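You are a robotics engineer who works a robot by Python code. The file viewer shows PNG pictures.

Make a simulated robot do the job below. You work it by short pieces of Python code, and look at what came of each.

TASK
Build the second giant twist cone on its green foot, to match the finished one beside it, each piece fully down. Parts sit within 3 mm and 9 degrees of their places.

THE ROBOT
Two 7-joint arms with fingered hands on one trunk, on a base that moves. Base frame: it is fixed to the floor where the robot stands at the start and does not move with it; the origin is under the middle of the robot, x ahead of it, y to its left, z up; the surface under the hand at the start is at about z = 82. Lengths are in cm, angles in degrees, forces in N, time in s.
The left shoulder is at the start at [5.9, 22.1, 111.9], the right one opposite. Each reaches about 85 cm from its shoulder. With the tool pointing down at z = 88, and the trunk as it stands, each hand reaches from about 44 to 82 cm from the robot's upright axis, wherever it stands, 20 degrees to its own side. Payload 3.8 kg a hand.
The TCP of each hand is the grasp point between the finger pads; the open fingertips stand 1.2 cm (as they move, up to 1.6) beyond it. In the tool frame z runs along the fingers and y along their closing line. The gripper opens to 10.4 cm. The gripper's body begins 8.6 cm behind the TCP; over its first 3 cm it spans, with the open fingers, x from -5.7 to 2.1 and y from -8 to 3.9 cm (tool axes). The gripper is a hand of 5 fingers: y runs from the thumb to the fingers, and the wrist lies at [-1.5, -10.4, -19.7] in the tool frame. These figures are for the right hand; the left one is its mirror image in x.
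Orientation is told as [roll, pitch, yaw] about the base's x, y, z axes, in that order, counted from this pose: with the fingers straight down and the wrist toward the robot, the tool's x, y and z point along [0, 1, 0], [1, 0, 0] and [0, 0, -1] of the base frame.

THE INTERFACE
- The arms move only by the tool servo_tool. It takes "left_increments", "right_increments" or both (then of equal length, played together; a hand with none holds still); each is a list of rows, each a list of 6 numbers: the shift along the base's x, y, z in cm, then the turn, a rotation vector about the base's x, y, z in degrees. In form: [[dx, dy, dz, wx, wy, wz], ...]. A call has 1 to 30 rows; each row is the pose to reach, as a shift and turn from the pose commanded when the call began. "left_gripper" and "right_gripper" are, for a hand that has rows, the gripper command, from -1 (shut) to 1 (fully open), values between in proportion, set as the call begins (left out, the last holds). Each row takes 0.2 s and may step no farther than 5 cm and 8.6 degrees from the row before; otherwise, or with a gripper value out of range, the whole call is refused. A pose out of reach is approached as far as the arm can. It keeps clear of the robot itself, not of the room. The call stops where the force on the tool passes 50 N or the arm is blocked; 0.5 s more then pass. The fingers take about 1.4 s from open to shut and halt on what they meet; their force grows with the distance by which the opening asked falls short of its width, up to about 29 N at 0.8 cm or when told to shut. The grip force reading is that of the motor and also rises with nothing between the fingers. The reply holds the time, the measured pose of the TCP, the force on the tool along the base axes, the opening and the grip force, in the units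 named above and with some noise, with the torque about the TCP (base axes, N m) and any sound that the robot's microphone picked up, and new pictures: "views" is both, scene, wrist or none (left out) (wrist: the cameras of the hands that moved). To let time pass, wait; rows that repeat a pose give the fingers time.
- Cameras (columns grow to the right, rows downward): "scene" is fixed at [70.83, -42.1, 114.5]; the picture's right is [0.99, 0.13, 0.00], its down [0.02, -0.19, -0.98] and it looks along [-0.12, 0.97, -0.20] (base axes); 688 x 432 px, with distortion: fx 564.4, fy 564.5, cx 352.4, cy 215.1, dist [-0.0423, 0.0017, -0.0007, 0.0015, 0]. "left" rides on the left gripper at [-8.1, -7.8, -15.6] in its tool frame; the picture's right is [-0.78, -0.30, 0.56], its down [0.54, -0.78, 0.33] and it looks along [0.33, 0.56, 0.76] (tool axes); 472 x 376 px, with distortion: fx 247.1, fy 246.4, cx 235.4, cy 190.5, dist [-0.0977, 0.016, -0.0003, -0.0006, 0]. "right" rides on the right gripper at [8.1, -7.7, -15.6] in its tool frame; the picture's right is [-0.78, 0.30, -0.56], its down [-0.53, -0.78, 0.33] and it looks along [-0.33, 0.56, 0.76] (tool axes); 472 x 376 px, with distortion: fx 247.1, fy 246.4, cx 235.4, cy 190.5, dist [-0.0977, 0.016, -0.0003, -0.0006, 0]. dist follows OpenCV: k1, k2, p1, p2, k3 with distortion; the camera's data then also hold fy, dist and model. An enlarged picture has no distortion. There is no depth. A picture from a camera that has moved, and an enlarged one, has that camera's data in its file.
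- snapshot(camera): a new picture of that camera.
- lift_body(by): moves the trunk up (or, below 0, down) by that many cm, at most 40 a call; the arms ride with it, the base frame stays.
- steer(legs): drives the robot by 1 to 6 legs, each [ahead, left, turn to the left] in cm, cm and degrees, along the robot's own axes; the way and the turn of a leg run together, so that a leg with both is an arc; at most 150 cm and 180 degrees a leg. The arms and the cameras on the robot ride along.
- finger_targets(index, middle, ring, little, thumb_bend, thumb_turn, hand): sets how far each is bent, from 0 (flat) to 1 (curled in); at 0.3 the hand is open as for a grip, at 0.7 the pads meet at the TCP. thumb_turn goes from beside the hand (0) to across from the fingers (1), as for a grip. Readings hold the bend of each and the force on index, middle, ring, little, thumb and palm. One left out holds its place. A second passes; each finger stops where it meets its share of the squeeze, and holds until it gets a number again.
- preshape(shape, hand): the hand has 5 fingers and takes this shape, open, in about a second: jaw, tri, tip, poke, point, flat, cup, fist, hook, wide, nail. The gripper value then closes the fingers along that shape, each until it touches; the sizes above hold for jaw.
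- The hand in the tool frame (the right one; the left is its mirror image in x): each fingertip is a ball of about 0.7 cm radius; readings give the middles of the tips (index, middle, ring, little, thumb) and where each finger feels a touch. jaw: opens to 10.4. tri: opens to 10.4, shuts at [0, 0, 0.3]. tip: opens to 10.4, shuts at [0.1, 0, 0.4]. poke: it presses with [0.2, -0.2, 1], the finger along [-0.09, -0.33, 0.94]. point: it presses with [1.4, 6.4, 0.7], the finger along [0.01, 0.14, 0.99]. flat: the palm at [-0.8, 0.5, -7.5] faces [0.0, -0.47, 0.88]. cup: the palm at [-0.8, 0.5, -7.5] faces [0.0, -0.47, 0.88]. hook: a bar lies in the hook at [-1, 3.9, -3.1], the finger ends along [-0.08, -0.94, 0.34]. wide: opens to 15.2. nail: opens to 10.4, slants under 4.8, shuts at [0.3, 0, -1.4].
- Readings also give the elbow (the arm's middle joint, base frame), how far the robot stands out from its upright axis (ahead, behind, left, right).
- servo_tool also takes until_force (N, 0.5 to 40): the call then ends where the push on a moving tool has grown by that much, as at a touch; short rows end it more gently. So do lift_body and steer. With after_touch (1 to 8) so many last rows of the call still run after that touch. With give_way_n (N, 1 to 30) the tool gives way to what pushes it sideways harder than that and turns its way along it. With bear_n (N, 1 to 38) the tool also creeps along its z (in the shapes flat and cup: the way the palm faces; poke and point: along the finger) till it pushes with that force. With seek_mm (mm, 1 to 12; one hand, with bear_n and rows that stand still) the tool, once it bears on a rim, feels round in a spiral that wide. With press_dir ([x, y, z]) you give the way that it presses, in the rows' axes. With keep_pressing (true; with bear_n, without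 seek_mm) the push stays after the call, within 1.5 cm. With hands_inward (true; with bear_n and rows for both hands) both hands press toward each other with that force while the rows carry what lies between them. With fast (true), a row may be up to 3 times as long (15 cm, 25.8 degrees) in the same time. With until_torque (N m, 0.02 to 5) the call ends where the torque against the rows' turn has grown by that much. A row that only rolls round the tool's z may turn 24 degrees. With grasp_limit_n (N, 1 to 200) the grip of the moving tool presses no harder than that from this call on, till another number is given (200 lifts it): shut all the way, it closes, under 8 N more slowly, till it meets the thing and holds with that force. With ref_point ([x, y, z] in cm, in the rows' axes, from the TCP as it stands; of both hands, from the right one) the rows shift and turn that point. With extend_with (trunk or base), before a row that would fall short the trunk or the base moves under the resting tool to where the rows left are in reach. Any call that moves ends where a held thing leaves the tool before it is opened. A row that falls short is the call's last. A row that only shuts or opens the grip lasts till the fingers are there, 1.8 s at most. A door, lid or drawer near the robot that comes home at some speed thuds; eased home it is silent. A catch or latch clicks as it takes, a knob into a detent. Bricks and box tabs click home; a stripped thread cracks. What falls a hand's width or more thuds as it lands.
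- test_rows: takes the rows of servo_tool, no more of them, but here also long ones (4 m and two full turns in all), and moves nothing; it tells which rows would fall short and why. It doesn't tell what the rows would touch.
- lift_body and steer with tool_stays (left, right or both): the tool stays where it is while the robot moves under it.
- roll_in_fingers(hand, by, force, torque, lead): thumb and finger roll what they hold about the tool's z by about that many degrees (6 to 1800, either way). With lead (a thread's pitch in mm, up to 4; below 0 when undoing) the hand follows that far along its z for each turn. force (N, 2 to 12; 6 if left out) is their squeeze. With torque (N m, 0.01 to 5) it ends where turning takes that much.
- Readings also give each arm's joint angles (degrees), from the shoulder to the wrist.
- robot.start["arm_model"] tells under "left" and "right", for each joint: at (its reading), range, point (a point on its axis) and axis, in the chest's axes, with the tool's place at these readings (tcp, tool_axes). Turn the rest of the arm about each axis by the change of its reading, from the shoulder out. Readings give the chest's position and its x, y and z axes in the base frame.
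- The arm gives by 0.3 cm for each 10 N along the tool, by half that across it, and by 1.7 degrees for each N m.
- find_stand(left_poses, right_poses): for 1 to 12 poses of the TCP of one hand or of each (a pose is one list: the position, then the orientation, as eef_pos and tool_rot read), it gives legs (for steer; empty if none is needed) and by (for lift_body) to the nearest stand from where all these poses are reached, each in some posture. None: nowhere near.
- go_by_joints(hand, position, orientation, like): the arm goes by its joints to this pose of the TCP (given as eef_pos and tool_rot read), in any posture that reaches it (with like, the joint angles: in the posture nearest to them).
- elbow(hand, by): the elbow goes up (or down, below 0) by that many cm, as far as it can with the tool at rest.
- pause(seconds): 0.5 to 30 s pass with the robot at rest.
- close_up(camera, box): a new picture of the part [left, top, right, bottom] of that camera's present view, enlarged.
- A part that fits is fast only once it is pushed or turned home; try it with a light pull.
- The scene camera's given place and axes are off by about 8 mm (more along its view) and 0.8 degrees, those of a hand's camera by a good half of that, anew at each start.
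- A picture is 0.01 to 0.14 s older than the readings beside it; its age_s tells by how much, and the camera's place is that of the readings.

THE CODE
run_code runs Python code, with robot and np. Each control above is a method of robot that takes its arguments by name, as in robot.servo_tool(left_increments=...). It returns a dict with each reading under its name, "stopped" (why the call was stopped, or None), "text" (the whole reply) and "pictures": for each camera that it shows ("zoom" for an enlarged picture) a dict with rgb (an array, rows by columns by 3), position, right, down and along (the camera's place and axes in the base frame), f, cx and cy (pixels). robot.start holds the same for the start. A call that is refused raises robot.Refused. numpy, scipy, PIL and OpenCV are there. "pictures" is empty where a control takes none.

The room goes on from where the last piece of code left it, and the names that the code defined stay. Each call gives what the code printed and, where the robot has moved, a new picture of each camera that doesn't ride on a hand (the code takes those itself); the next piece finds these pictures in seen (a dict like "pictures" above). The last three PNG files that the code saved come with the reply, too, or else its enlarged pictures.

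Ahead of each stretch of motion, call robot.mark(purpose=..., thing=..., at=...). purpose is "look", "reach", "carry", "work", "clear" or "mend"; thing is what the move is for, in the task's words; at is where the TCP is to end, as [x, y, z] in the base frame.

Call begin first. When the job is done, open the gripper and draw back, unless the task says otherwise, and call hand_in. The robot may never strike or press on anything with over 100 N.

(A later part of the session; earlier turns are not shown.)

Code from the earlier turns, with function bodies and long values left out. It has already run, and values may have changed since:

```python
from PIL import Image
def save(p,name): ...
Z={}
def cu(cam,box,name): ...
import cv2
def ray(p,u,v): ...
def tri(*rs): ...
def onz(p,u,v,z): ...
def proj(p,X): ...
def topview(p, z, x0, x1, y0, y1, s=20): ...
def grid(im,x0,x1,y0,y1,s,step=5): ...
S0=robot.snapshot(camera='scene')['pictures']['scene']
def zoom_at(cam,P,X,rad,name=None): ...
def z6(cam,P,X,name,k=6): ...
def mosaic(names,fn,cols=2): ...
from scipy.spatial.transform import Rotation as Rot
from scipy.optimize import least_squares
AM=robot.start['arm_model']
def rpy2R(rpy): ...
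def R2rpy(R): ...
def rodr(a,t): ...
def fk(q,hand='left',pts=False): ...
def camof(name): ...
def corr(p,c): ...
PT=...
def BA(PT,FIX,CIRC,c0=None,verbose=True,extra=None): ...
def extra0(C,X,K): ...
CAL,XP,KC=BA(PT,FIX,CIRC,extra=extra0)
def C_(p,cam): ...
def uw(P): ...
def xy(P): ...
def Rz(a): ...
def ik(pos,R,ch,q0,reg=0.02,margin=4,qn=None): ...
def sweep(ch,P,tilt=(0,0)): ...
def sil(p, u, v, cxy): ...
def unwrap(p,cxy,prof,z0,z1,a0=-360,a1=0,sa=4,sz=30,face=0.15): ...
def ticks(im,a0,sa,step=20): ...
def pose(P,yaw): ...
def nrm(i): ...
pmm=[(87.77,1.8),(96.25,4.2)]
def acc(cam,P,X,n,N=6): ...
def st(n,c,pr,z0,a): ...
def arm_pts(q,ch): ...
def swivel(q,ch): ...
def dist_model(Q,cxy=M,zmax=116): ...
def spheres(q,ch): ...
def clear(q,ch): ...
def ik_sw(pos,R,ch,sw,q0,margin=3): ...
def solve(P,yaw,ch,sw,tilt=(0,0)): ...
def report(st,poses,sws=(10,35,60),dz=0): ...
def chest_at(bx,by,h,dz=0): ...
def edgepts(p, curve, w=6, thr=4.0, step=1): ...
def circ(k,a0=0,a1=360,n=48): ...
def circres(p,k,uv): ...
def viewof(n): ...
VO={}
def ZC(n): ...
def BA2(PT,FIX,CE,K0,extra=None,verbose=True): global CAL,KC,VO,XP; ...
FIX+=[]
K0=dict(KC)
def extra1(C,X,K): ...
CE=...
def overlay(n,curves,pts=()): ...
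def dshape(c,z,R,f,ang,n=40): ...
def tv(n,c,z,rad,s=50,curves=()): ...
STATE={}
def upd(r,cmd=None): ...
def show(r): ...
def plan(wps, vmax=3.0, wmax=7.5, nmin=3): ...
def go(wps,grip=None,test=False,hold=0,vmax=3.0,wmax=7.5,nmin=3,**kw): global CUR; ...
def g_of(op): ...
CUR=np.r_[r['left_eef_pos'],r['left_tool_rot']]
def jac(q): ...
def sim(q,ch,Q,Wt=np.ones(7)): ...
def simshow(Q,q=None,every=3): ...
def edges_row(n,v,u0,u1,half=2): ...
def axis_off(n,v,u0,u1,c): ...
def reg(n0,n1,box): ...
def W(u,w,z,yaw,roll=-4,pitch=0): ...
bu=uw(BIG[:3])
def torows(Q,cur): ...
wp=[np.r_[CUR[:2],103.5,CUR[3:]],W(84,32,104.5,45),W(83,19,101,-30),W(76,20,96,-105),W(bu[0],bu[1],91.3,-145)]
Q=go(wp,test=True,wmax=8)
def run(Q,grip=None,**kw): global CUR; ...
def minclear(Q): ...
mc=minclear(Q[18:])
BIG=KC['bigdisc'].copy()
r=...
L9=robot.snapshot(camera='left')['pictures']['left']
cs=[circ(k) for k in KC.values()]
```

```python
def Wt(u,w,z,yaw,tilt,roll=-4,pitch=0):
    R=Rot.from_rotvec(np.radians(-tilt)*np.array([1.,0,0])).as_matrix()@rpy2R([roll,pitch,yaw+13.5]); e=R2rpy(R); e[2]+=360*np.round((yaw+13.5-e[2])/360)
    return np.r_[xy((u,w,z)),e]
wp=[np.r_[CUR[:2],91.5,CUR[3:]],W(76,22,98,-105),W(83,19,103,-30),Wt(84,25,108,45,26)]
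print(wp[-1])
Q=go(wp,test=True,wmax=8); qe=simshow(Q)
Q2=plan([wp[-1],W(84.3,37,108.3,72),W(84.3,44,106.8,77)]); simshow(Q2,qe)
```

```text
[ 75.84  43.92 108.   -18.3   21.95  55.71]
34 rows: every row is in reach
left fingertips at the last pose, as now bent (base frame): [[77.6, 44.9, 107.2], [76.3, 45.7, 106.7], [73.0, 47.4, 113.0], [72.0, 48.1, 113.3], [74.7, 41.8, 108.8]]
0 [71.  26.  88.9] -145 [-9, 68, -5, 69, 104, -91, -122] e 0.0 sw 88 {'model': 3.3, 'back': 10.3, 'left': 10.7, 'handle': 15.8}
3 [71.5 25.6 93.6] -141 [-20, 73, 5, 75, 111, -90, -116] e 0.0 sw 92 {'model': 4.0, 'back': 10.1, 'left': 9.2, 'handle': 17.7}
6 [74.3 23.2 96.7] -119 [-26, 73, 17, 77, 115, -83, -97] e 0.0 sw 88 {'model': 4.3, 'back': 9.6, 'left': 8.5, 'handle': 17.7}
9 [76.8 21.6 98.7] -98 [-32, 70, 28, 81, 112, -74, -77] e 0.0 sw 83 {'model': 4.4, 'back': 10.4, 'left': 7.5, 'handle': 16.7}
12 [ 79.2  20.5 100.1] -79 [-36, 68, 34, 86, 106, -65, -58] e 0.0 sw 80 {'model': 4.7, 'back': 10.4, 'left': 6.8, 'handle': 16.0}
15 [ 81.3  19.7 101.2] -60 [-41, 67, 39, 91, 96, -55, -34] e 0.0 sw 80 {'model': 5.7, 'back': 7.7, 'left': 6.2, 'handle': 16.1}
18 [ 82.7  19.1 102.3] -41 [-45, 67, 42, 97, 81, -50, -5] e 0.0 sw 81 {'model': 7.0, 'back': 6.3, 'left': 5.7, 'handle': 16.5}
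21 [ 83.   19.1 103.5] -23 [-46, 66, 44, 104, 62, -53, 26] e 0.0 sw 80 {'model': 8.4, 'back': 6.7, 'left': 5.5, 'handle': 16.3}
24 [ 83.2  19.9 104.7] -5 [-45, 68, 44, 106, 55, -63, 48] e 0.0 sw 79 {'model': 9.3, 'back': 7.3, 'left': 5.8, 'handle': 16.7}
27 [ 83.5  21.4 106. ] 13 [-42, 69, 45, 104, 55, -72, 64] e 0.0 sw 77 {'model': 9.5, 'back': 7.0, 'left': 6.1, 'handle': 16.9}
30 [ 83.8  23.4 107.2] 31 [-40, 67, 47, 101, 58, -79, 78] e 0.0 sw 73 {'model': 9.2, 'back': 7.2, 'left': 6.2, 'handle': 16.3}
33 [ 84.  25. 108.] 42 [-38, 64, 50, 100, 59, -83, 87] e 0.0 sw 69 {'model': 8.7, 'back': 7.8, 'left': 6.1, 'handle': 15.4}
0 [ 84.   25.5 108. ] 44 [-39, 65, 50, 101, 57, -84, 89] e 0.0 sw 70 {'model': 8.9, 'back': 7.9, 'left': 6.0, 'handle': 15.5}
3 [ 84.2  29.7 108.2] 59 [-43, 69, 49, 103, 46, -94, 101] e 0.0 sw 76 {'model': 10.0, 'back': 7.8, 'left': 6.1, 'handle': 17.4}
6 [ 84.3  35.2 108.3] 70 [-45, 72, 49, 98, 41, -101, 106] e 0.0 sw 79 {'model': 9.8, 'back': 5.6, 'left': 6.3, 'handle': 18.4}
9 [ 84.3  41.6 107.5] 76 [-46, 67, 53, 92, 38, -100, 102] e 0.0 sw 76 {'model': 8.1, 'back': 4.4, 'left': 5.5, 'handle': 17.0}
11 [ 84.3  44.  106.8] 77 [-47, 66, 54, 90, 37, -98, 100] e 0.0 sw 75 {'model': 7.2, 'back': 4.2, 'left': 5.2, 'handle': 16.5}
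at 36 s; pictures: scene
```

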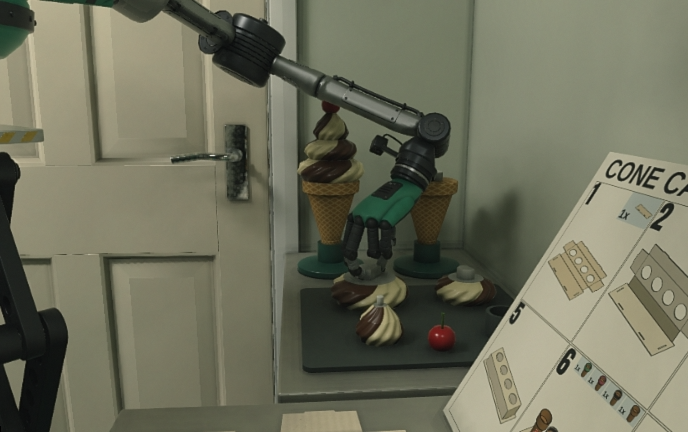

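```python
robot.mark(purpose='carry',thing='big swirl onto the cone',at=[71.7,62.4,104.2])
r=run(Q[:7])
if not r['stopped']:
    r=run(Q[7:])
    L10=robot.snapshot(camera='left')['pictures']['left']; Z['L10']=L10
    Rt=STATE['R']; c=STATE['p']+Rt@np.array([0,0,4.5])
    z=z6('scene',S0,c,'S10'); Image.fromarray(np.clip(cv2.resize(z['rgb'],None,fx=1.6,fy=1.6,interpolation=cv2.INTER_CUBIC)*2.0,0,255).astype(np.uint8)).save('m1.png')
```

```text
t 37.5 stop None pos [66.99, 39.88, 96.66] rot [-4.2, -0.2, -105.7] F [0.5, -0.5, -1.6] T [0.02, -0.01, 0.02]
  open 2.73 grip 16.5 ff [7.9, 8.7, 0.0, 0.0, 16.0, 0.0] tips [[-0.82, 2.04, 0.42], [0.95, 2.1, 0.4], [2.5, -0.36, -6.58], [3.76, -0.57, -7.09], [-0.14, -2.51, 0.28]]
  q [-25.0, 72.7, 16.0, 76.6, 114.3, -83.6, -97.1] elbow uw [ 52.54  42.76 124.78] sw 88 {'model': 4.3, 'back': 9.4, 'left': 8.5, 'handle': 17.7} chest [11.87, 13.15, 133.02]
   ["left joints allow a turn about the tool's z of: [90.0, -240.0]"]
t 43.3 stop None pos [75.89, 44.0, 108.12] rot [-18.2, 21.9, 55.5] F [-0.2, -1.1, -1.9] T [0.04, 0.0, 0.02]
  open 2.7 grip 16.2 ff [8.5, 7.7, 0.0, 0.0, 16.2, 0.0] tips [[-0.94, 2.04, 0.28], [0.95, 2.1, 0.4], [2.5, -0.36, -6.58], [3.76, -0.57, -7.09], [-0.06, -2.5, 0.35]]
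  q [-37.8, 64.1, 49.6, 100.4, 58.8, -83.3, 86.5] elbow uw [ 48.81  45.65 123.56] sw 69 {'model': 8.7, 'back': 7.7, 'left': 6.0, 'handle': 15.4} chest [11.85, 13.19, 133.08]
   ["left joints allow a turn about the tool's z of: [160.0, -100.0]"]
at 43 s; pictures: scene, m1.png
```

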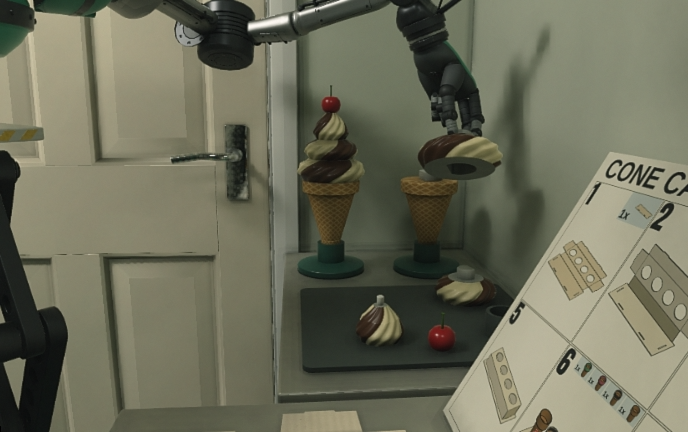

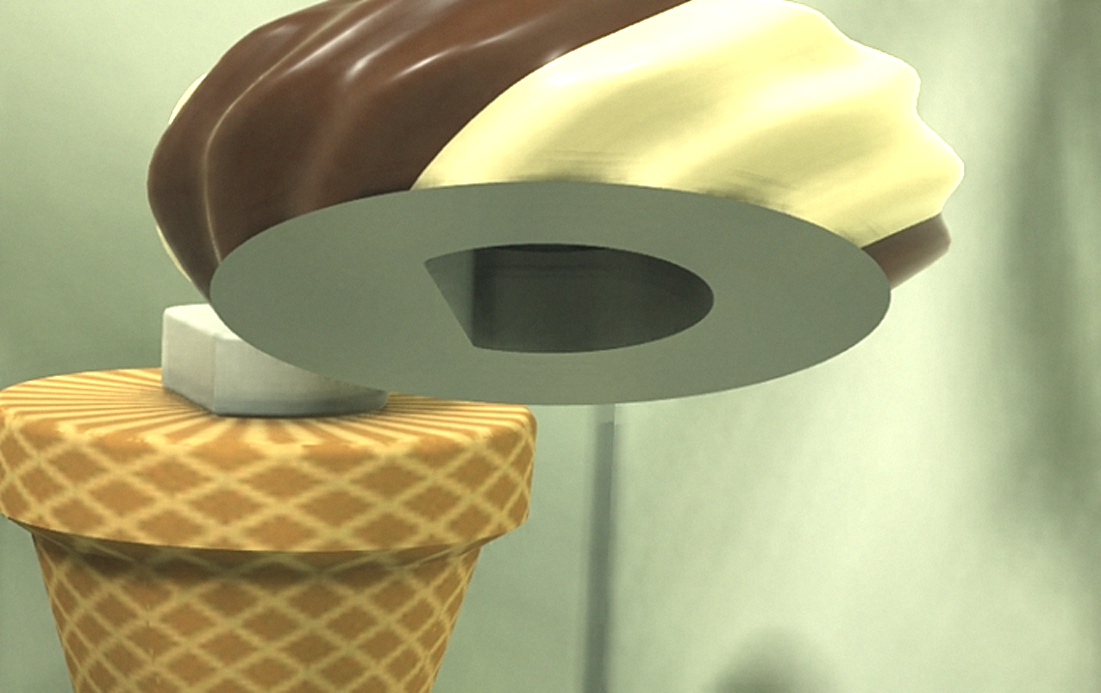

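```python
def T_of(p,R): T=np.eye(4); T[:3,:3]=R; T[:3,3]=p; return T
def app(T,P): return np.atleast_2d(P)@T[:3,:3].T+T[:3,3]
def curve_res(p,C3,uv):
    c=proj(p,C3); d=np.linalg.norm(uv[:,None]-c[None],axis=2); j=np.clip(d.argmin(1),1,len(c)-2)
    t=c[j+1]-c[j-1]; t/=np.linalg.norm(t,axis=1,keepdims=True); e=uv-c[j]; return t[:,0]*e[:,1]-t[:,1]*e[:,0]
def lcirc(r,z,a0=0,a1=360,n=120): return circ([0,0,z,r],a0,a1,n)
def ldarc(R,f,z,n=80): return dshape([0,0],z,R,f,0,n)[0]
def ldflat(R,f,z,n=30,fr=0.85): h=np.sqrt(R*R-f*f)*fr; return np.c_[np.full(n,f),np.linspace(-h,h,n),np.full(n,z)]
def fitpose(T0,items,par0=(),ws=(8,4,2.5),prior=(0.3,0.3,0.3,2,2,5),parsd=None,thr=2.0,verbose=True):
    # items: (image, fn(par)->local curve)
    x=np.r_[np.zeros(6),par0]
    def TT(x): return T0@T_of(x[:3],Rot.from_rotvec(np.radians(x[3:6])).as_matrix())
    cams={i:ZC(i) for i,f in items}
    for w in ws:
        E=[edgepts(cams[i],app(TT(x),f(x[6:])),w=w,thr=thr,step=2) for i,f in items]
        def res(x):
            r=[x[:6]/np.array(prior)]
            if len(par0): r.append((x[6:]-par0)/(parsd if parsd is not None else 0.1))
            for (i,f),uv in zip(items,E):
                if len(uv): e=curve_res(cams[i],app(TT(x),f(x[6:])),uv); r.append(0.6*np.sign(e)*np.sqrt(np.log1p(e**2)))
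            return np.concatenate(r)
        s=least_squares(res,x); x=s.x
    if verbose:
        print('dx',x,'sd',np.sqrt(np.diag(np.linalg.inv(s.jac.T@s.jac))))
        print([(i,len(uv),round(float(np.median(np.abs(curve_res(cams[i],app(TT(x),f(x[6:])),uv)))),2) if len(uv) else None) for (i,f),uv in zip(items,E)])
    return TT(x),x[6:]
def ovl(T,items,par,gain=1.5):
    out=[]
    for n in dict.fromkeys(i for i,f in items):
        im=np.clip(Z[n]['rgb']*gain,0,255).astype(np.uint8); p=ZC(n)
        for i,f in items:
            if i==n:
                for u,v in proj(p,app(T,f(par))[::3]): cv2.circle(im,(int(round(u)),int(round(v))),1,(255,0,0),-1)
        out.append(im)
    return out
def desc(T): e=Rot.from_matrix(T[:3,:3]).as_euler('zyx',degrees=True); z=T[:3,2]; return 'pos %s flat %.1f tilt(x,y) %s'%(T[:3,3].round(2),np.degrees(np.arctan2(T[1,0],T[0,0])),np.degrees(z[:2]).round(2))
Tg=T_of([62.99,41.96,88.06],rpy2R([-3.8,-0.2,-131.7])); Tb0=T_of(BIG[:3],Rz(-25.5)); G0=np.linalg.inv(Tg)@Tb0
Tn=T_of(STATE['p'],STATE['R']); T0=Tn@G0
z6('left',L10,T0[:3,3],'L10big',k=2.5)
items=[('S10',lambda p:lcirc(p[0],-p[1])),('S10',lambda p:ldarc(p[2],p[3],-p[1])),('S10',lambda p:ldflat(p[2],p[3],-p[1])),('L10big',lambda p:lcirc(4.0,0,100,290))]
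T1,par=fitpose(T0,items,[5.1,4.0,2.45,1.5],ws=(14,8,4,2.5),parsd=np.array([.2,.1,.1,.1]))
GB=np.linalg.inv(Tn)@T1; print(desc(np.linalg.inv(G0)@GB))
mosaic(ovl(T1,items+[('L10big',lambda p:ldflat(1.8,1.08,1.6,fr=1)),('L10big',lambda p:ldarc(1.8,1.08,1.6))],par),'m1.png',2)
```

```text
dx [ 0.1   0.23  0.11  0.7  -0.59  0.73  4.91  4.    2.37  1.55] sd [0.01 0.03 0.07 0.16 0.15 0.74 0.02 0.08 0.02 0.02]
[('S10', 43, 0.48), ('S10', 40, 0.25), ('S10', 15, 0.03), ('L10big', 46, 0.35)]
pos [0.1  0.23 0.11] flat 0.7 tilt(x,y) [-0.59 -0.7 ]
at 43 s; pictures: m1.png
```

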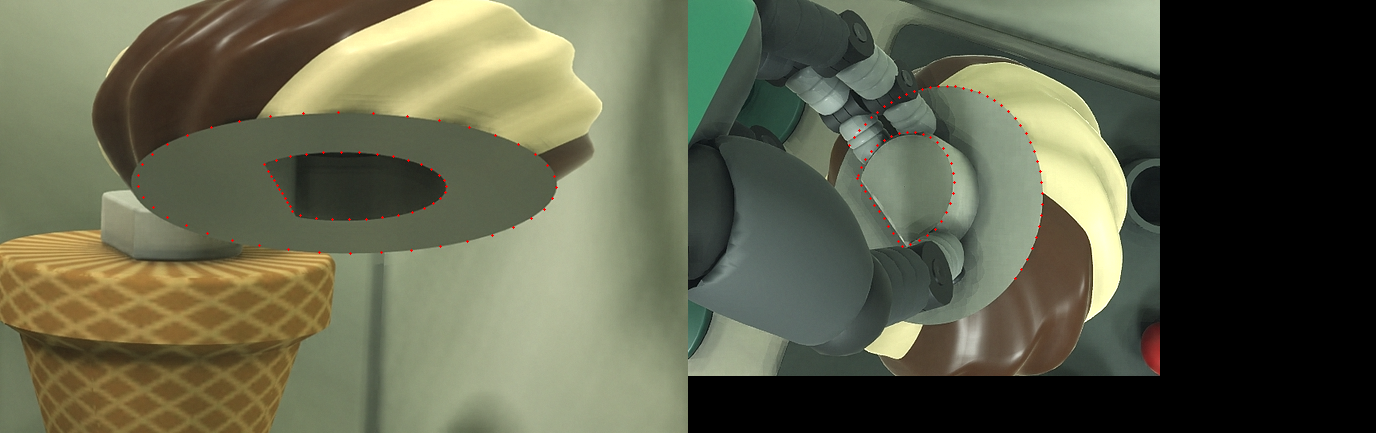

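```python
FOOT=KC['footout'][:2].copy()
z6('scene',S0,(71.7,62.5,97),'S10cone')
for n,v,a,b in [('S10cone',160,186,525),('S10cone',300,245,448)]: print(n,v,axis_off(n,v,a,b,FOOT))
print(axis_off('S10cone',70,295,437,FOOT))
a=unwrap(ZC('S0mcone'),XP['mcherry'][:2],pmm,88,96,-140,-20,sa=4,sz=40); b=unwrap(ZC('S10cone'),FOOT,pmm,88,96,-140,-20,sa=4,sz=40)
ga,gb=nrm(a).astype(np.float32),nrm(b).astype(np.float32)
m=cv2.matchTemplate(gb[20:280],ga[40:260,40:-40],cv2.TM_CCOEFF_NORMED); j=np.unravel_index(m.argmax(),m.shape); print('cone vs model: yaw',(j[1]-40)/4,'dz',-(j[0]-20)/40,m.max())
def tcp_for(Tp,G,yawref):
    T=Tp@np.linalg.inv(G); e=R2rpy(T[:3,:3]); e[2]+=360*np.round((yawref-e[2])/360); return np.r_[T[:3,3],e]
FLAT=196.4
tgt=tcp_for(T_of(np.r_[FOOT,102.92],Rz(FLAT)),GB,90); print(tgt)
hv=tgt+[0,0,2.4,0,0,0]
Q=go([W(84.3,36,108.2,70),hv],test=True); print(minclear(Q))
```

```text
S10cone 160 (0.03, 5.086, 97.31)
S10cone 300 (-0.158, 3.075, 92.94)
(0.259, 2.144, 100.03)
cone vs model: yaw 8.75 dz 0.475 0.8525398
[ 71.73  62.57 104.17  -4.17  -1.04  89.47]
12 rows: every row is in reach
left fingertips at the last pose, as now bent (base frame): [[72.7, 64.6, 106.4], [70.9, 64.7, 106.3], [68.8, 62.1, 113.1], [67.6, 62.0, 113.5], [71.7, 60.1, 106.3]]
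{'model': 7.0, 'back': 4.5, 'left': 5.0, 'handle': 15.5}
at 43 s; pictures: scene, 170_zoom.png
```

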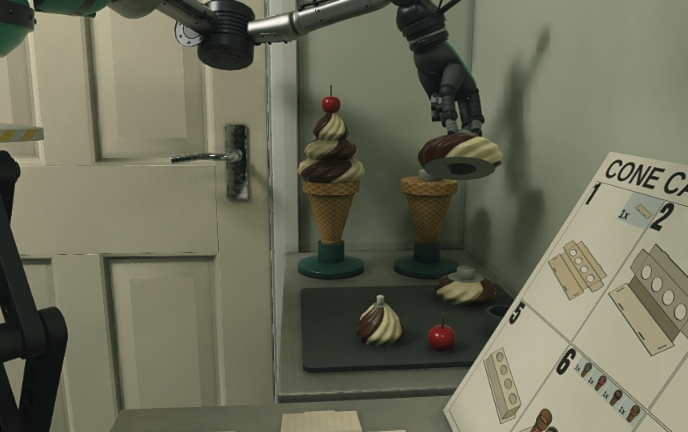

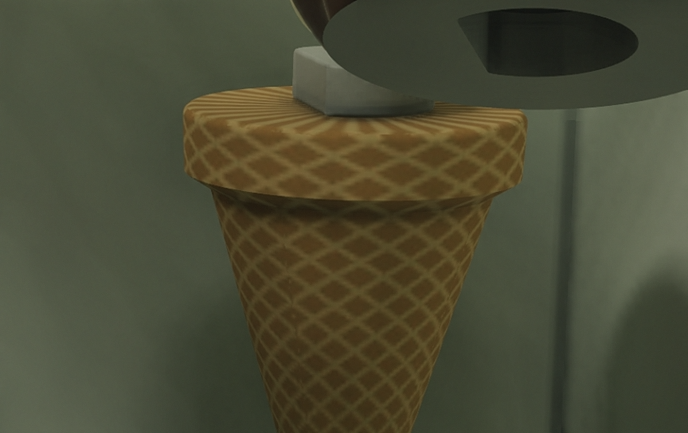

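```python
r=run(Q)
L11=robot.snapshot(camera='left')['pictures']['left']; Z['L11']=L11
Tn=T_of(STATE['p'],STATE['R']); T0=Tn@GB
z6('left',L11,T0[:3,3],'L11big',k=2.5); z6('scene',S0,(71.7,62.5,101.5),'S11')
items=[('S11',lambda p:lcirc(4.91,-4.0,10,140)),('L11big',lambda p:lcirc(4.0,0,100,290)),('L11big',lambda p:ldflat(1.8,1.08,1.6))]
T1,par=fitpose(T0,items,ws=(6,3,2.5),prior=(.15,.15,.15,.7,.7,2)); print(desc(T0)); print(desc(T1))
Tc=T_of(np.r_[FOOT,98.92],Rz(FLAT)); ci=[('S11',lambda p:ldarc(2.35,1.42,1.55)),('S11',lambda p:ldflat(2.35,1.42,1.55)),('S11',lambda p:ldarc(2.35,1.42,0)),('S11',lambda p:ldflat(2.35,1.42,0))]
ims=ovl(T1,items,par)+ovl(Tc,ci,par)+[np.clip(Z['S11']['rgb']*1.7,0,255).astype(np.uint8)]
mosaic(ims,'m1.png',2)
```

```text
t 46.3 stop None pos [71.7, 62.63, 106.62] rot [-4.1, -1.2, 89.2] F [-0.2, -0.5, -1.6] T [-0.02, -0.01, 0.0]
  open 2.7 grip 15.4 ff [8.6, 7.6, 0.1, 0.1, 16.4, 0.0] tips [[-0.94, 2.04, 0.28], [0.95, 2.1, 0.4], [2.5, -0.36, -6.58], [3.76, -0.57, -7.09], [-0.06, -2.5, 0.35]]
  q [-46.5, 64.8, 53.7, 91.0, 34.7, -97.2, 99.5] elbow uw [ 48.29  46.58 124.56] sw 75 {'model': 6.9, 'back': 4.5, 'left': 5.1, 'handle': 16.1} chest [11.87, 13.19, 132.91]
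   ["left joints allow a turn about the tool's z of: [170.0, -80.0]"]
dx [-0.01 -0.06 -0.03  0.69  0.45  0.42] sd [0.01 0.02 0.02 0.27 0.19 1.28]
[('S11', 52, 0.23), ('L11big', 46, 0.27), ('L11big', 14, 0.83)]
pos [ 71.66  62.47 105.37] flat -163.9 tilt(x,y) [ 0.07 -0.16]
pos [ 71.65  62.53 105.34] flat -163.4 tilt(x,y) [-0.56  0.37]
at 46 s; pictures: scene, m1.png
```

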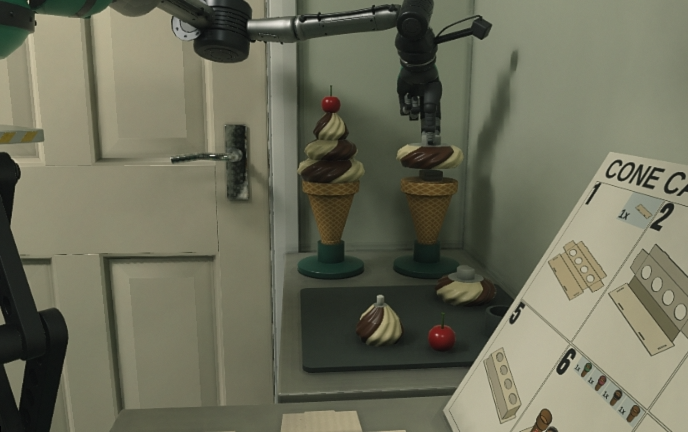

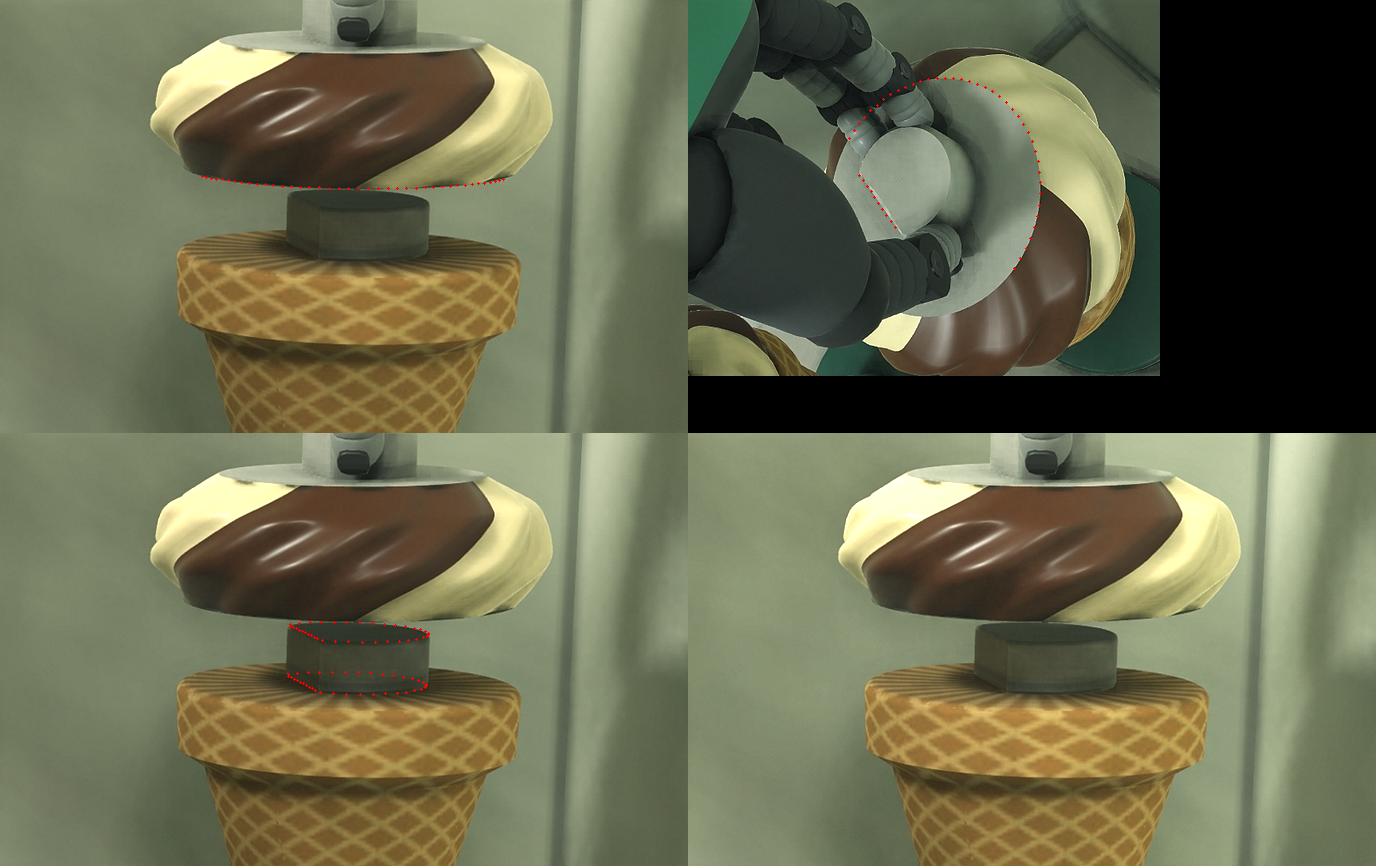

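```python
t2=tgt+[0.03,-0.1,0,0,0,0]
r=go([t2+[0,0,1.7,0,0,0],t2+[0,0,-0.3,0,0,0]],vmax=0.45,until_force=7)
z6('scene',S0,(71.7,62.5,101.5),'S12'); z6('scene',S0,(54.2,59.6,101.5),'S12m')
mosaic([np.clip(Z[n]['rgb']*1.5,0,255).astype(np.uint8) for n in ('S12m','S12')],'m1.png',2)
```

```text
t 48.5 stop None pos [71.82, 62.47, 103.98] rot [-4.1, -1.2, 89.2] F [-0.5, -0.4, 1.1] T [-0.07, 0.0, -0.02]
  open 2.81 grip 15.9 ff [9.8, 8.2, 0.1, 0.0, 16.9, 0.1] tips [[-0.94, 2.04, 0.28], [0.72, 2.12, 0.41], [2.5, -0.36, -6.58], [3.76, -0.57, -7.09], [-0.02, -2.51, 0.3]]
  q [-47.6, 65.4, 50.3, 89.7, 35.8, -93.7, 102.5] elbow uw [ 48.61  46.34 124.75] sw 78 {'model': 5.7, 'back': 4.5, 'left': 5.1, 'handle': 16.1} chest [11.8, 13.14, 132.7]
   ["left joints allow a turn about the tool's z of: [160.0, -40.0]"]
at 49 s; pictures: scene, m1.png
```

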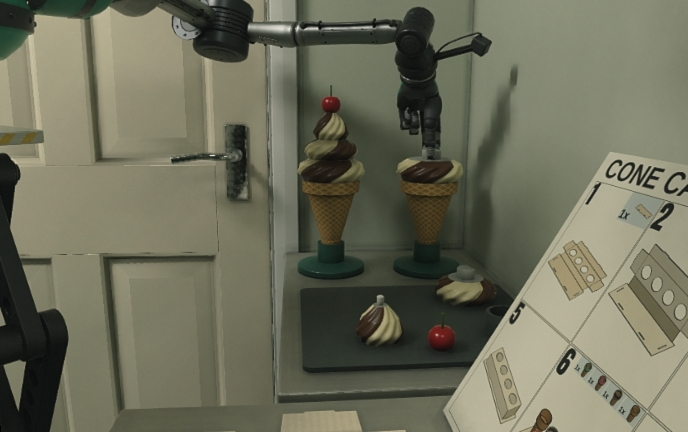

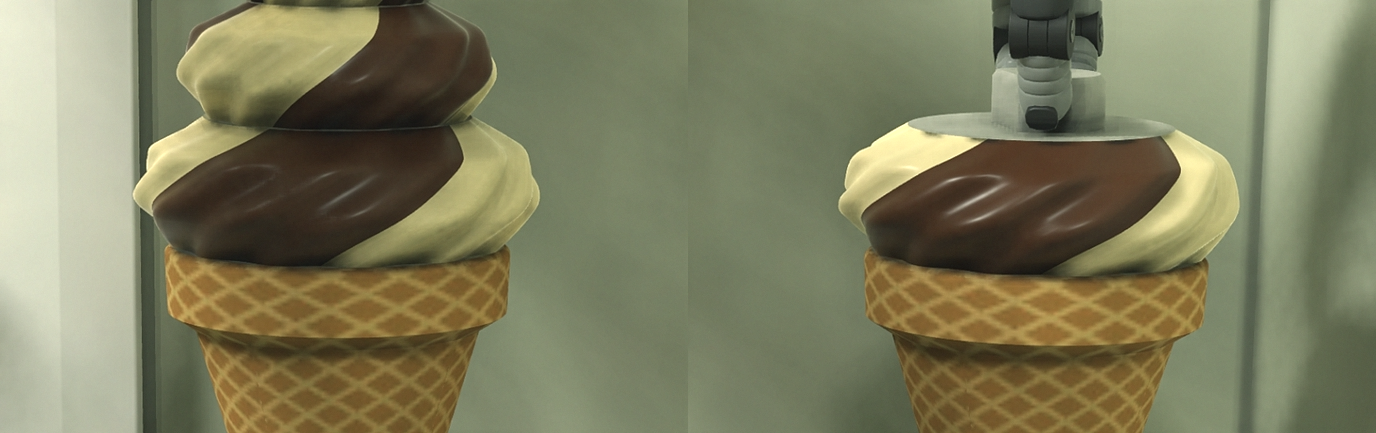

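```python
def az_on_cyl(n,u,v,c,r):
    o,d=ray(ZC(n),u,v); oc=o[:2]-c; a=d[:2]@d[:2]; b=2*oc@d[:2]; cq=oc@oc-r*r; t=(-b-np.sqrt(max(b*b-4*a*cq,0)))/(2*a); P=o+t*d
    return round(float(np.degrees(np.arctan2(P[1]-c[1],P[0]-c[0]))),1),round(float(P[2]),2)
M=XP['mcherry'][:2].copy()
print(axis_off('S12m',290,167,508,M),axis_off('S12',290,177,519,FOOT))
for n,c,pts in (('S12m',M,[(272,128,4.0),(450,126,4.0),(325,265,4.9),(340,337,5.05)]),('S12',FOOT+[0.05,0],[(295,140,4.0),(472,137,4.0),(352,274,4.9),(348,344,5.05)])):
    print(n,[az_on_cyl(n,u,v,c,r) for u,v,r in pts])
pb=[(98.9,4.9),(100.9,5.9),(102.9,4.0)]
a=unwrap(ZC('S12m'),M,pb,98.5,103.2,-150,-10,sa=6,sz=50); b=unwrap(ZC('S12'),FOOT+[0.05,0],pb,98.5,103.2,-150,-10,sa=6,sz=50)
mosaic([ticks(np.clip(i*1.5,0,255).astype(np.uint8),-150,6,10) for i in (a,b)],'m1.png',1)
```

```text
(-0.025, 5.113, 97.51) (0.006, 5.113, 97.72)
S12m [(-108.7, 102.71), (-26.2, 102.66), (-84.9, 98.96), (-79.9, 96.91)]
S12 [(-115.6, 102.6), (-31.4, 102.63), (-89.6, 98.9), (-90.1, 96.88)]
at 49 s; pictures: m1.png
```

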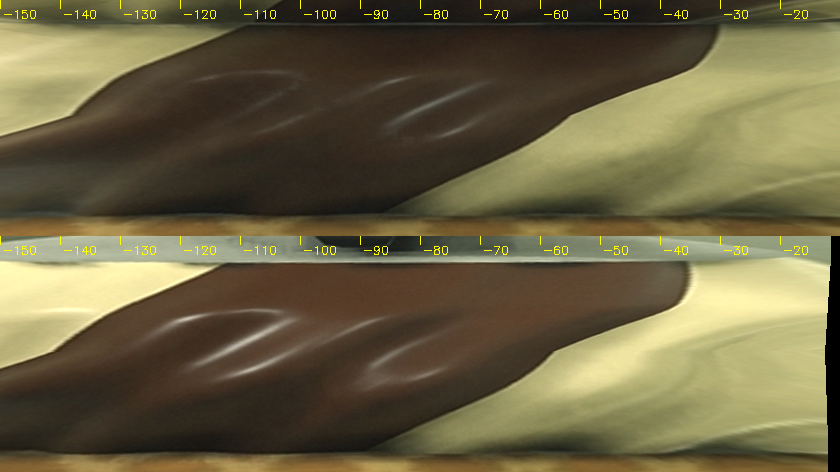

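```python
robot.mark(purpose='work',thing='big swirl turned to match the finished cone',at=[71.7,62.5,103.9])
c=CUR.copy(); ctr=np.r_[FOOT,0]; p=c[:3]-ctr; p=Rz(4.5)@p+ctr
r=go([np.r_[p,c[3:5],c[5]+4.5]],nmin=3,wmax=3)
robot.mark(purpose='clear',thing='big swirl',at=[71.7,62.5,107.5])
r=robot.servo_tool(left_increments=[[0,0,0,0,0,0]],left_gripper=g_of(5.4)); upd(r); show(r)
L13=robot.snapshot(camera='left')['pictures']['left']; Z['L13']=L13
z6('scene',S0,(71.7,62.5,101.5),'S13'); z6('left',L13,np.r_[FOOT,102.7],'L13big',k=2.5)
items=[('S13',lambda p:lcirc(4.0,0,0,150)),('L13big',lambda p:lcirc(4.0,0,100,290)),('L13big',lambda p:ldflat(1.8,1.08,1.6))]
TB,par=fitpose(T_of(np.r_[FOOT,102.7],Rz(200)),items,ws=(6,3,2.5),prior=(.2,.2,.2,.4,.4,3)); print(desc(TB))
b=unwrap(ZC('S13'),TB[:2,3],pb,98.5,103.2,-150,-10,sa=6,sz=50)
mosaic([ticks(np.clip(i*1.5,0,255).astype(np.uint8),-150,6,10) for i in (a,b)],'m1.png',1)
mosaic(ovl(TB,items,par),'m2.png',2)
```

```text
t 49.8 stop None pos [71.77, 62.45, 104.05] rot [-4.1, -0.9, 93.7] F [0.2, -0.7, 0.5] T [-0.05, 0.04, -0.02]
  open 2.82 grip 16.2 ff [9.8, 8.6, 0.0, 0.0, 16.6, 0.0] tips [[-0.79, 2.03, 0.41], [0.83, 2.02, 0.44], [2.5, -0.36, -6.58], [3.76, -0.57, -7.09], [-0.02, -2.51, 0.3]]
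  q [-45.9, 67.0, 48.3, 87.9, 36.9, -96.1, 106.3] elbow uw [ 49.05  46.01 125.05] sw 79 {'model': 5.8, 'back': 3.7, 'left': 5.5, 'handle': 16.5} chest [11.8, 13.16, 132.7]
   ["left joints allow a turn about the tool's z of: [170.0, -40.0]"]
t 51.6 stop None pos [71.79, 62.46, 104.01] rot [-4.1, -1.0, 93.7] F [-0.1, 0.1, 0.4] T [-0.03, -0.02, -0.03]
  open 5.4 grip 0.1 ff [0.1, 0.0, 0.1, 0.0, 0.1, 0.0] tips [[-0.78, 3.32, 0.45], [0.95, 3.34, 0.31], [2.55, -0.7, -5.61], [3.68, -0.84, -6.31], [-0.04, -3.45, 0.3]]
  q [-45.9, 67.0, 48.3, 87.9, 36.9, -96.1, 106.4] elbow uw [ 49.05  46.01 125.05] sw 79 {'model': 5.8, 'back': 3.7, 'left': 5.5, 'handle': 16.5} chest [11.82, 13.16, 132.7]
   ["left joints allow a turn about the tool's z of: [170.0, -40.0]"]
dx [-0.07  0.01 -0.03  0.3   0.17  1.69] sd [0.01 0.02 0.01 0.21 0.18 1.32]
[('S13', 54, 0.2), ('L13big', 49, 0.22), ('L13big', 15, 0.77)]
pos [ 71.75  62.42 102.67] flat -158.3 tilt(x,y) [-0.27  0.22]
at 52 s; pictures: scene, m1.png, m2.png
```

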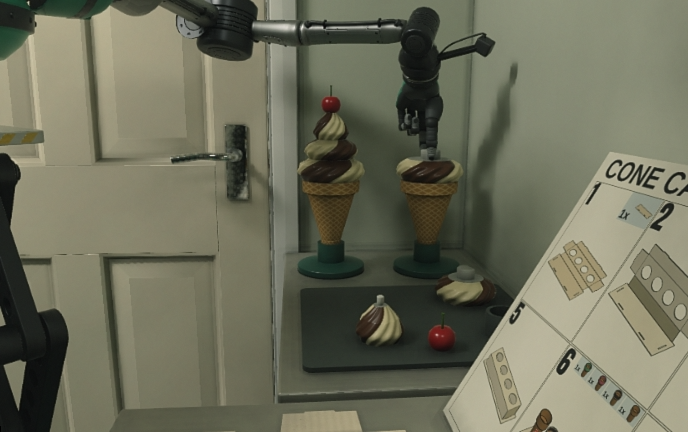

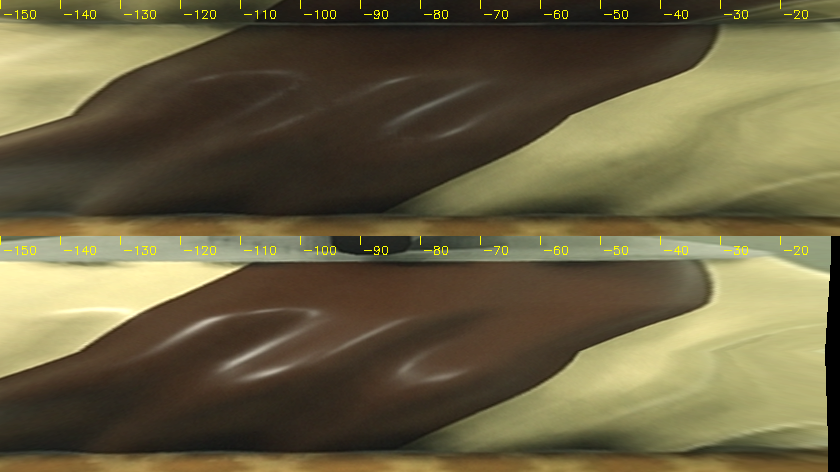

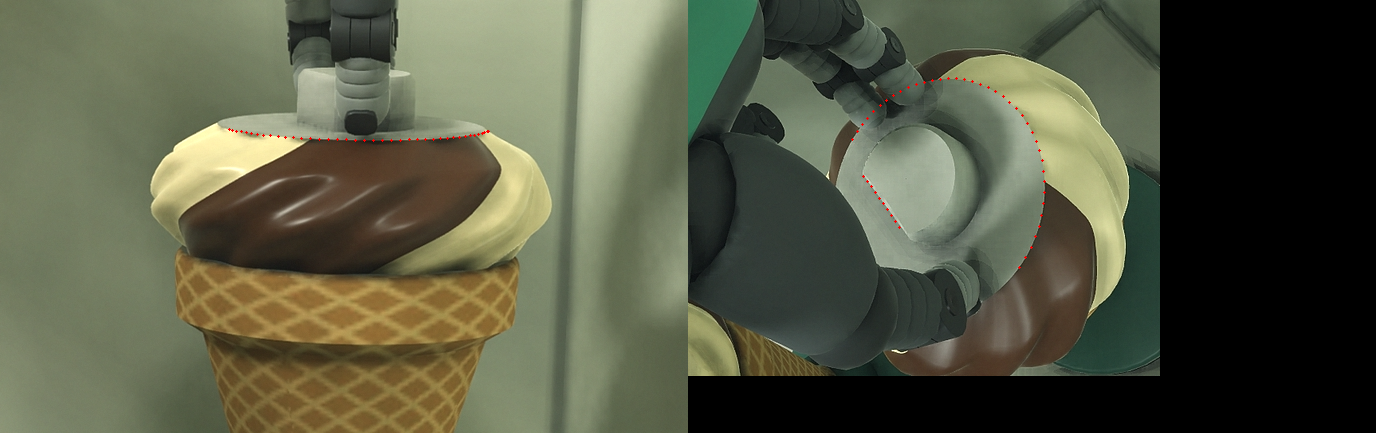

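```python
STACK={'z':104.4}
_clear=clear
def clear(q,ch):
    c=_clear(q,ch); s=spheres(q,ch)[:-4]; s=s[[i for i in range(len(s)) if i not in (22,23,24,25)]]
    c['stack']=(dist_model(s[:,:3],FOOT,STACK['z'])-s[:,3]).min(); return c
MID=KC['middisc'].copy(); mu=uw(MID[:3]); print(mu)
wp=[np.r_[CUR[:2],107.3,CUR[3:]],W(83.5,32,107,50,-3),W(83,22,101,-25,-2),W(85,24,95,-75,-1,1),W(mu[0],mu[1],91,-88,-1,2)]
Q=go(wp,test=True,wmax=8); qe=simshow(Q)
Q2=plan([wp[-1],W(mu[0],mu[1],87.6,-88,-1,2)]); simshow(Q2,qe)
print(robot.test_rows(left_increments=torows(np.vstack([Q[::2],Q2]),CUR))['text'])
```

```text
[85.94 25.71 86.31]
29 rows: every row is in reach
left fingertips at the last pose, as now bent (base frame): [[77.7, 41.7, 90.6], [79.3, 42.1, 90.6], [80.0, 46.2, 96.7], [81.1, 46.7, 97.4], [76.7, 48.5, 90.9]]
0 [ 84.4  44.  105. ] 80 [-46, 67, 50, 88, 37, -98, 106] e 0.0 sw 78 {'model': 6.3, 'back': 3.7, 'left': 5.5, 'handle': 16.5, 'stack': 8.5}
3 [ 84.2  41.4 107.3] 75 [-47, 67, 53, 94, 37, -100, 102] e 0.0 sw 76 {'model': 7.9, 'back': 4.8, 'left': 5.4, 'handle': 16.7, 'stack': 11.0}
6 [ 83.5  32.3 107. ] 51 [-48, 68, 50, 105, 39, -93, 93] e 0.0 sw 78 {'model': 9.5, 'back': 8.8, 'left': 5.4, 'handle': 16.9, 'stack': 13.5}
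9 [ 83.2  28.3 106.3] 32 [-50, 66, 51, 110, 39, -83, 80] e 0.0 sw 78 {'model': 9.8, 'back': 8.2, 'left': 4.9, 'handle': 16.5, 'stack': 14.5}
12 [ 82.9  25.  104.7] 12 [-52, 64, 50, 111, 42, -70, 65] e 0.0 sw 79 {'model': 9.5, 'back': 7.9, 'left': 4.5, 'handle': 16.2, 'stack': 14.6}
15 [ 82.8  22.7 102.7] -8 [-54, 64, 49, 108, 51, -57, 44] e 0.0 sw 82 {'model': 8.5, 'back': 7.8, 'left': 4.3, 'handle': 16.2, 'stack': 13.9}
18 [ 83.1  22.  100.7] -28 [-56, 67, 48, 101, 68, -45, 15] e 0.0 sw 86 {'model': 6.9, 'back': 6.4, 'left': 4.5, 'handle': 17.2, 'stack': 12.2}
21 [83.8 22.4 98.8] -48 [-53, 71, 42, 90, 95, -43, -24] e 0.0 sw 90 {'model': 5.2, 'back': 5.3, 'left': 5.5, 'handle': 18.0, 'stack': 10.1}
24 [84.6 23.5 96.2] -68 [-37, 79, 20, 73, 120, -49, -62] e 0.0 sw 98 {'model': 4.6, 'back': 4.7, 'left': 8.1, 'handle': 19.9, 'stack': 7.2}
27 [85.8 25.4 91.8] -86 [11, 69, -16, 48, 114, -69, -88] e 0.0 sw 84 {'model': 3.0, 'back': 4.2, 'left': 13.4, 'handle': 18.6, 'stack': 3.8}
28 [85.9 25.7 91. ] -88 [16, 66, -18, 43, 111, -72, -92] e 0.0 sw 81 {'model': 3.4, 'back': 4.0, 'left': 14.7, 'handle': 19.0, 'stack': 3.4}
0 [85.9 25.7 90.4] -88 [17, 65, -18, 42, 111, -72, -92] e 0.0 sw 81 {'model': 3.5, 'back': 4.0, 'left': 15.1, 'handle': 19.0, 'stack': 3.2}
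3 [85.9 25.7 87.6] -88 [23, 60, -20, 32, 107, -72, -97] e 0.0 sw 76 {'model': 4.2, 'back': 4.0, 'left': 17.4, 'handle': 19.8, 'stack': 1.1}
every row is in reach
left fingertips at the last pose, as now bent (base frame): [[77.7, 41.7, 87.2], [79.3, 42.1, 87.2], [80.0, 46.2, 93.3], [81.1, 46.7, 94.0], [76.7, 48.5, 87.5]]
at 52 s; pictures: scene
```

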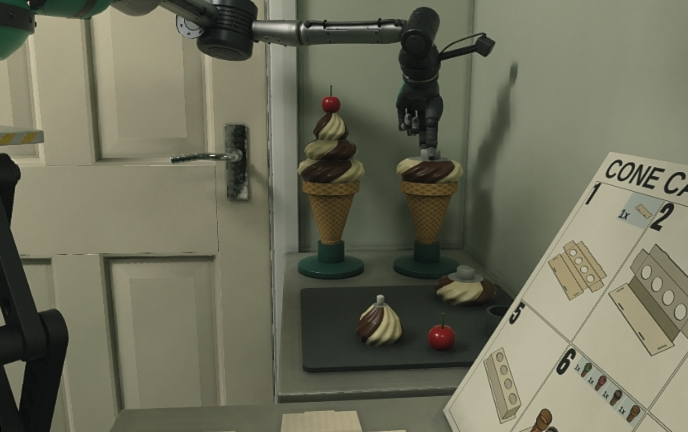

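```python
z=cu('scene',[340,0,520,113],'s_wr'); p=ZC('s_wr'); x,R,P=arm_pts(STATE['q'],STATE['ch'])
def axis6(q,ch):
    m=AM['left']; R=np.eye(3)
    for i in range(5): a=np.array(m['axis'][i]); R=R@rodr(a/np.linalg.norm(a),np.radians(q[i]-m['at'][i]))
    return ch[1]@R@np.array(m['axis'][5])
def cyl(c,a,r,h):
    a=a/np.linalg.norm(a); b=np.cross(a,[0.3,0.5,0.8]); b/=np.linalg.norm(b); d=np.cross(a,b); t=np.linspace(0,2*np.pi,40)
    return np.vstack([c+s*h*a+r*(np.outer(np.cos(t),b)+np.outer(np.sin(t),d)) for s in (-1,0,1)])
def wrist_pts(q,ch):
    x,R,P=arm_pts(q,ch); a7=P[6]-P[5]; a7/=np.linalg.norm(a7)
    return np.vstack([cyl(P[5],axis6(q,ch),2.9,3.9),cyl(P[5]+a7*5.2,a7,3.4,2.2)])
im=np.clip(z['rgb']*1.7,0,255).astype(np.uint8)
for u,v in proj(p,wrist_pts(STATE['q'],STATE['ch'])): cv2.circle(im,(int(u),int(v)),1,(255,0,0),-1)
Image.fromarray(im).save('m1.png')
def dist_prof(Q,cxy,prof):
    zz=np.arange(prof[0][0],prof[-1][0]+.01,0.2); rr=np.interp(zz,*np.array(prof).T); r=np.linalg.norm(Q[:,:2]-cxy,axis=1)
    return np.sqrt(np.maximum(r[:,None]-rr,0)**2+(Q[:,2:3]-zz)**2).min(1)
prof=[(88,2),(96.5,4.3),(96.9,5.2),(98.9,5.2),(100,6.1),(101.2,6.1),(102.7,4.2),(102.8,1.9),(104.3,1.9)]
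for sw in (50,65,80,95):
    q,e=solve((mu[0],mu[1],87.6),-88,STATE['ch'],sw,tilt=(-1,2)); wpz=wrist_pts(q,STATE['ch']); print(sw,round(e,2),q.round(),dist_prof(wpz,FOOT,prof).min().round(2),max(uw(a)[0] for a in wpz))
```

```text
s_wr {'position': [70.83, -42.1, 114.5], 'right': [0.992, 0.126, 0.0], 'down': [0.025, -0.194, -0.981], 'along': [-0.123, 0.973, -0.196], 'f': 2133.4, 'cx': 48.6, 'cy': 819.4, 'age_s': 0.016} (433, 688, 3)
50 0.0 [ 22.  53.   6.  32.  82. -79. -97.] 2.27 90.92739174425193
65 0.0 [ 22.  57.  -8.  32.  96. -75. -97.] 2.27 90.92329381140297
80 0.0 [ 24.  61. -25.  32. 111. -71. -98.] 2.27 90.98049966600634
95 4.68 [-63. 106.   1.  64.   8.  44.  63.] 4.34 87.24853884844384
at 52 s; pictures: s_wr.png, m1.png
```

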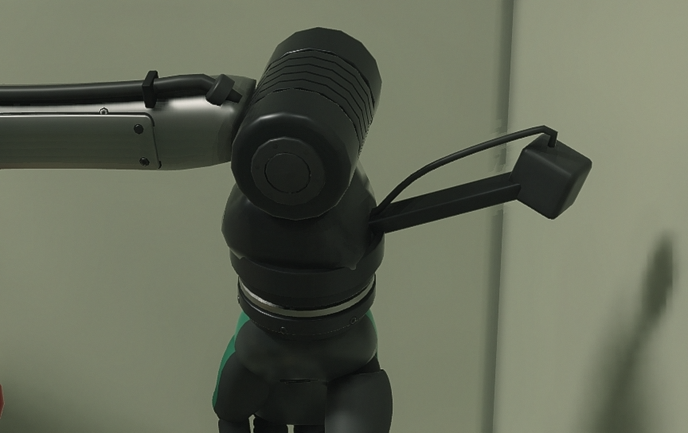

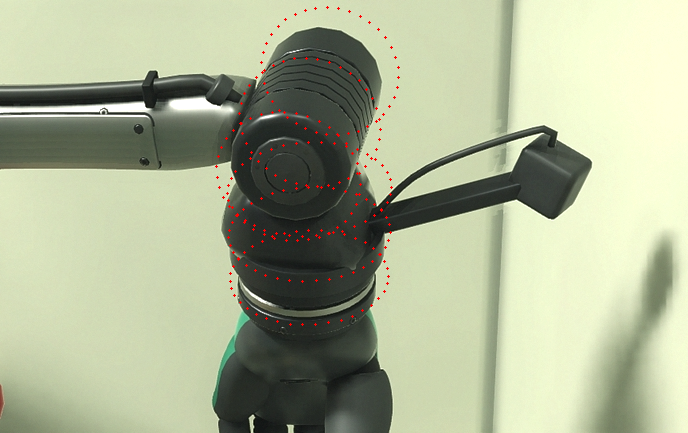

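```python
robot.mark(purpose='reach',thing='middle swirl',at=[float(MID[0]),float(MID[1]),87.6])
r=run(Q,grip=g_of(5.0))
L14=robot.snapshot(camera='left')['pictures']['left']; Z['L14']=L14
z6('left',L14,np.r_[MID[:2],86.3],'L14mid',k=3.5); z6('scene',S0,np.r_[MID[:2],89],'S14mid',k=5)
cs=[circ(k) for k in KC.values()]
mosaic([overlay('L14mid',cs),overlay('S14mid',cs)],'m1.png',2)
```

```text
t 57.9 stop None pos [77.43, 45.17, 91.15] rot [-1.1, 1.9, -74.5] F [-0.5, -0.3, -0.5] T [0.01, -0.01, 0.0]
  open 5.01 grip 0.1 ff [0.1, 0.0, 0.0, 0.0, 0.0, 0.0] tips [[-0.81, 3.19, 0.38], [0.82, 3.26, 0.37], [2.55, -0.7, -5.61], [3.7, -0.74, -6.14], [0.04, -3.36, 0.34]]
  q [14.7, 63.7, -9.6, 42.7, 104.5, -74.1, -91.0] elbow uw [ 55.98  36.46 120.44] sw 74 {'model': 3.4, 'back': 4.0, 'left': 15.0, 'handle': 18.5, 'stack': 3.3} chest [11.82, 13.14, 132.74]
   ["left joints allow a turn about the tool's z of: [10.0, -50.0]"]
at 58 s; pictures: scene, m1.png
```

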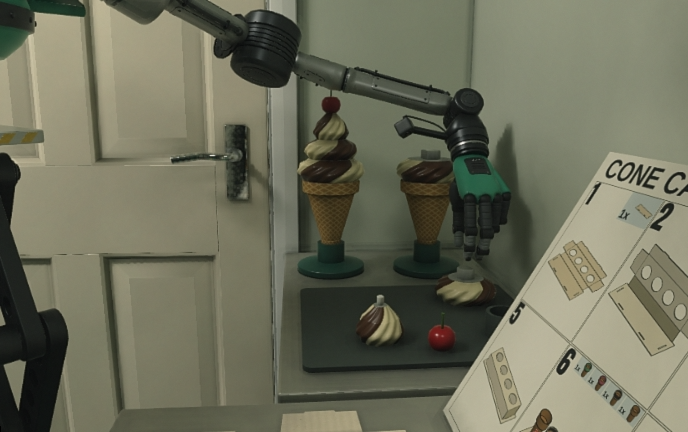

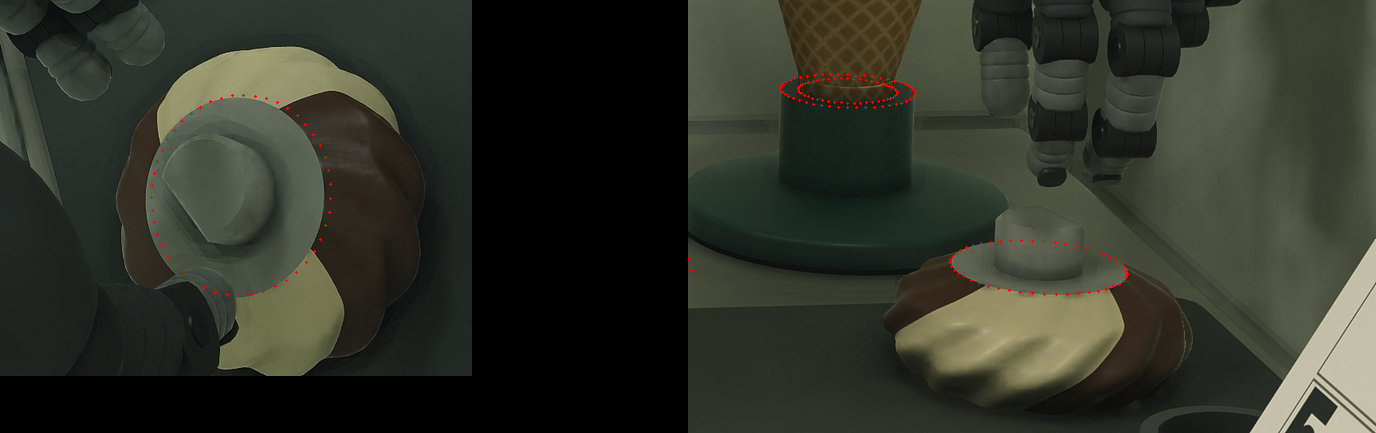

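```python
def snap(name):
    r=robot.snapshot(camera='left'); Z[name]=r['pictures']['left']
    if 'left_eef_pos' in r: upd(r); print(r['time'],r['left_eef_pos'],r['left_tool_rot'])
    return Z[name]
L15=snap('L15'); print(L15['position'],L14['position'],L15['age_s'],L14['age_s'])
z6('left',L15,np.r_[MID[:2],86.3],'L15mid',k=3.5)
items=[('L15mid',lambda p:lcirc(2.7,0,100,290)),('L15mid',lambda p:lcirc(2.7,0,-60,50)),('L15mid',lambda p:ldflat(1.25,.75,1.6))]
TM,par=fitpose(T_of(MID[:3],Rz(32)),items,ws=(9,4,2.5),prior=(.3,.3,.03,.1,.1,3)); print(desc(TM),MID)
mosaic(ovl(TM,items,par),'m1.png',1)
```

```text
[ 68.07  50.02 107.21] [ 68.07  50.02 107.21] 0.048 0.048
dx [ 0.18 -0.07  0.01 -0.01  0.02 -1.05] sd [0.01 0.01 0.02 0.1  0.1  1.58]
[('L15mid', 58, 0.19), ('L15mid', 45, 0.08), ('L15mid', 15, 0.63)]
pos [77.76 45.09 86.32] flat 31.0 tilt(x,y) [0.01 0.02] [77.57 45.06 86.31  2.7 ]
at 58 s; pictures: m1.png
```

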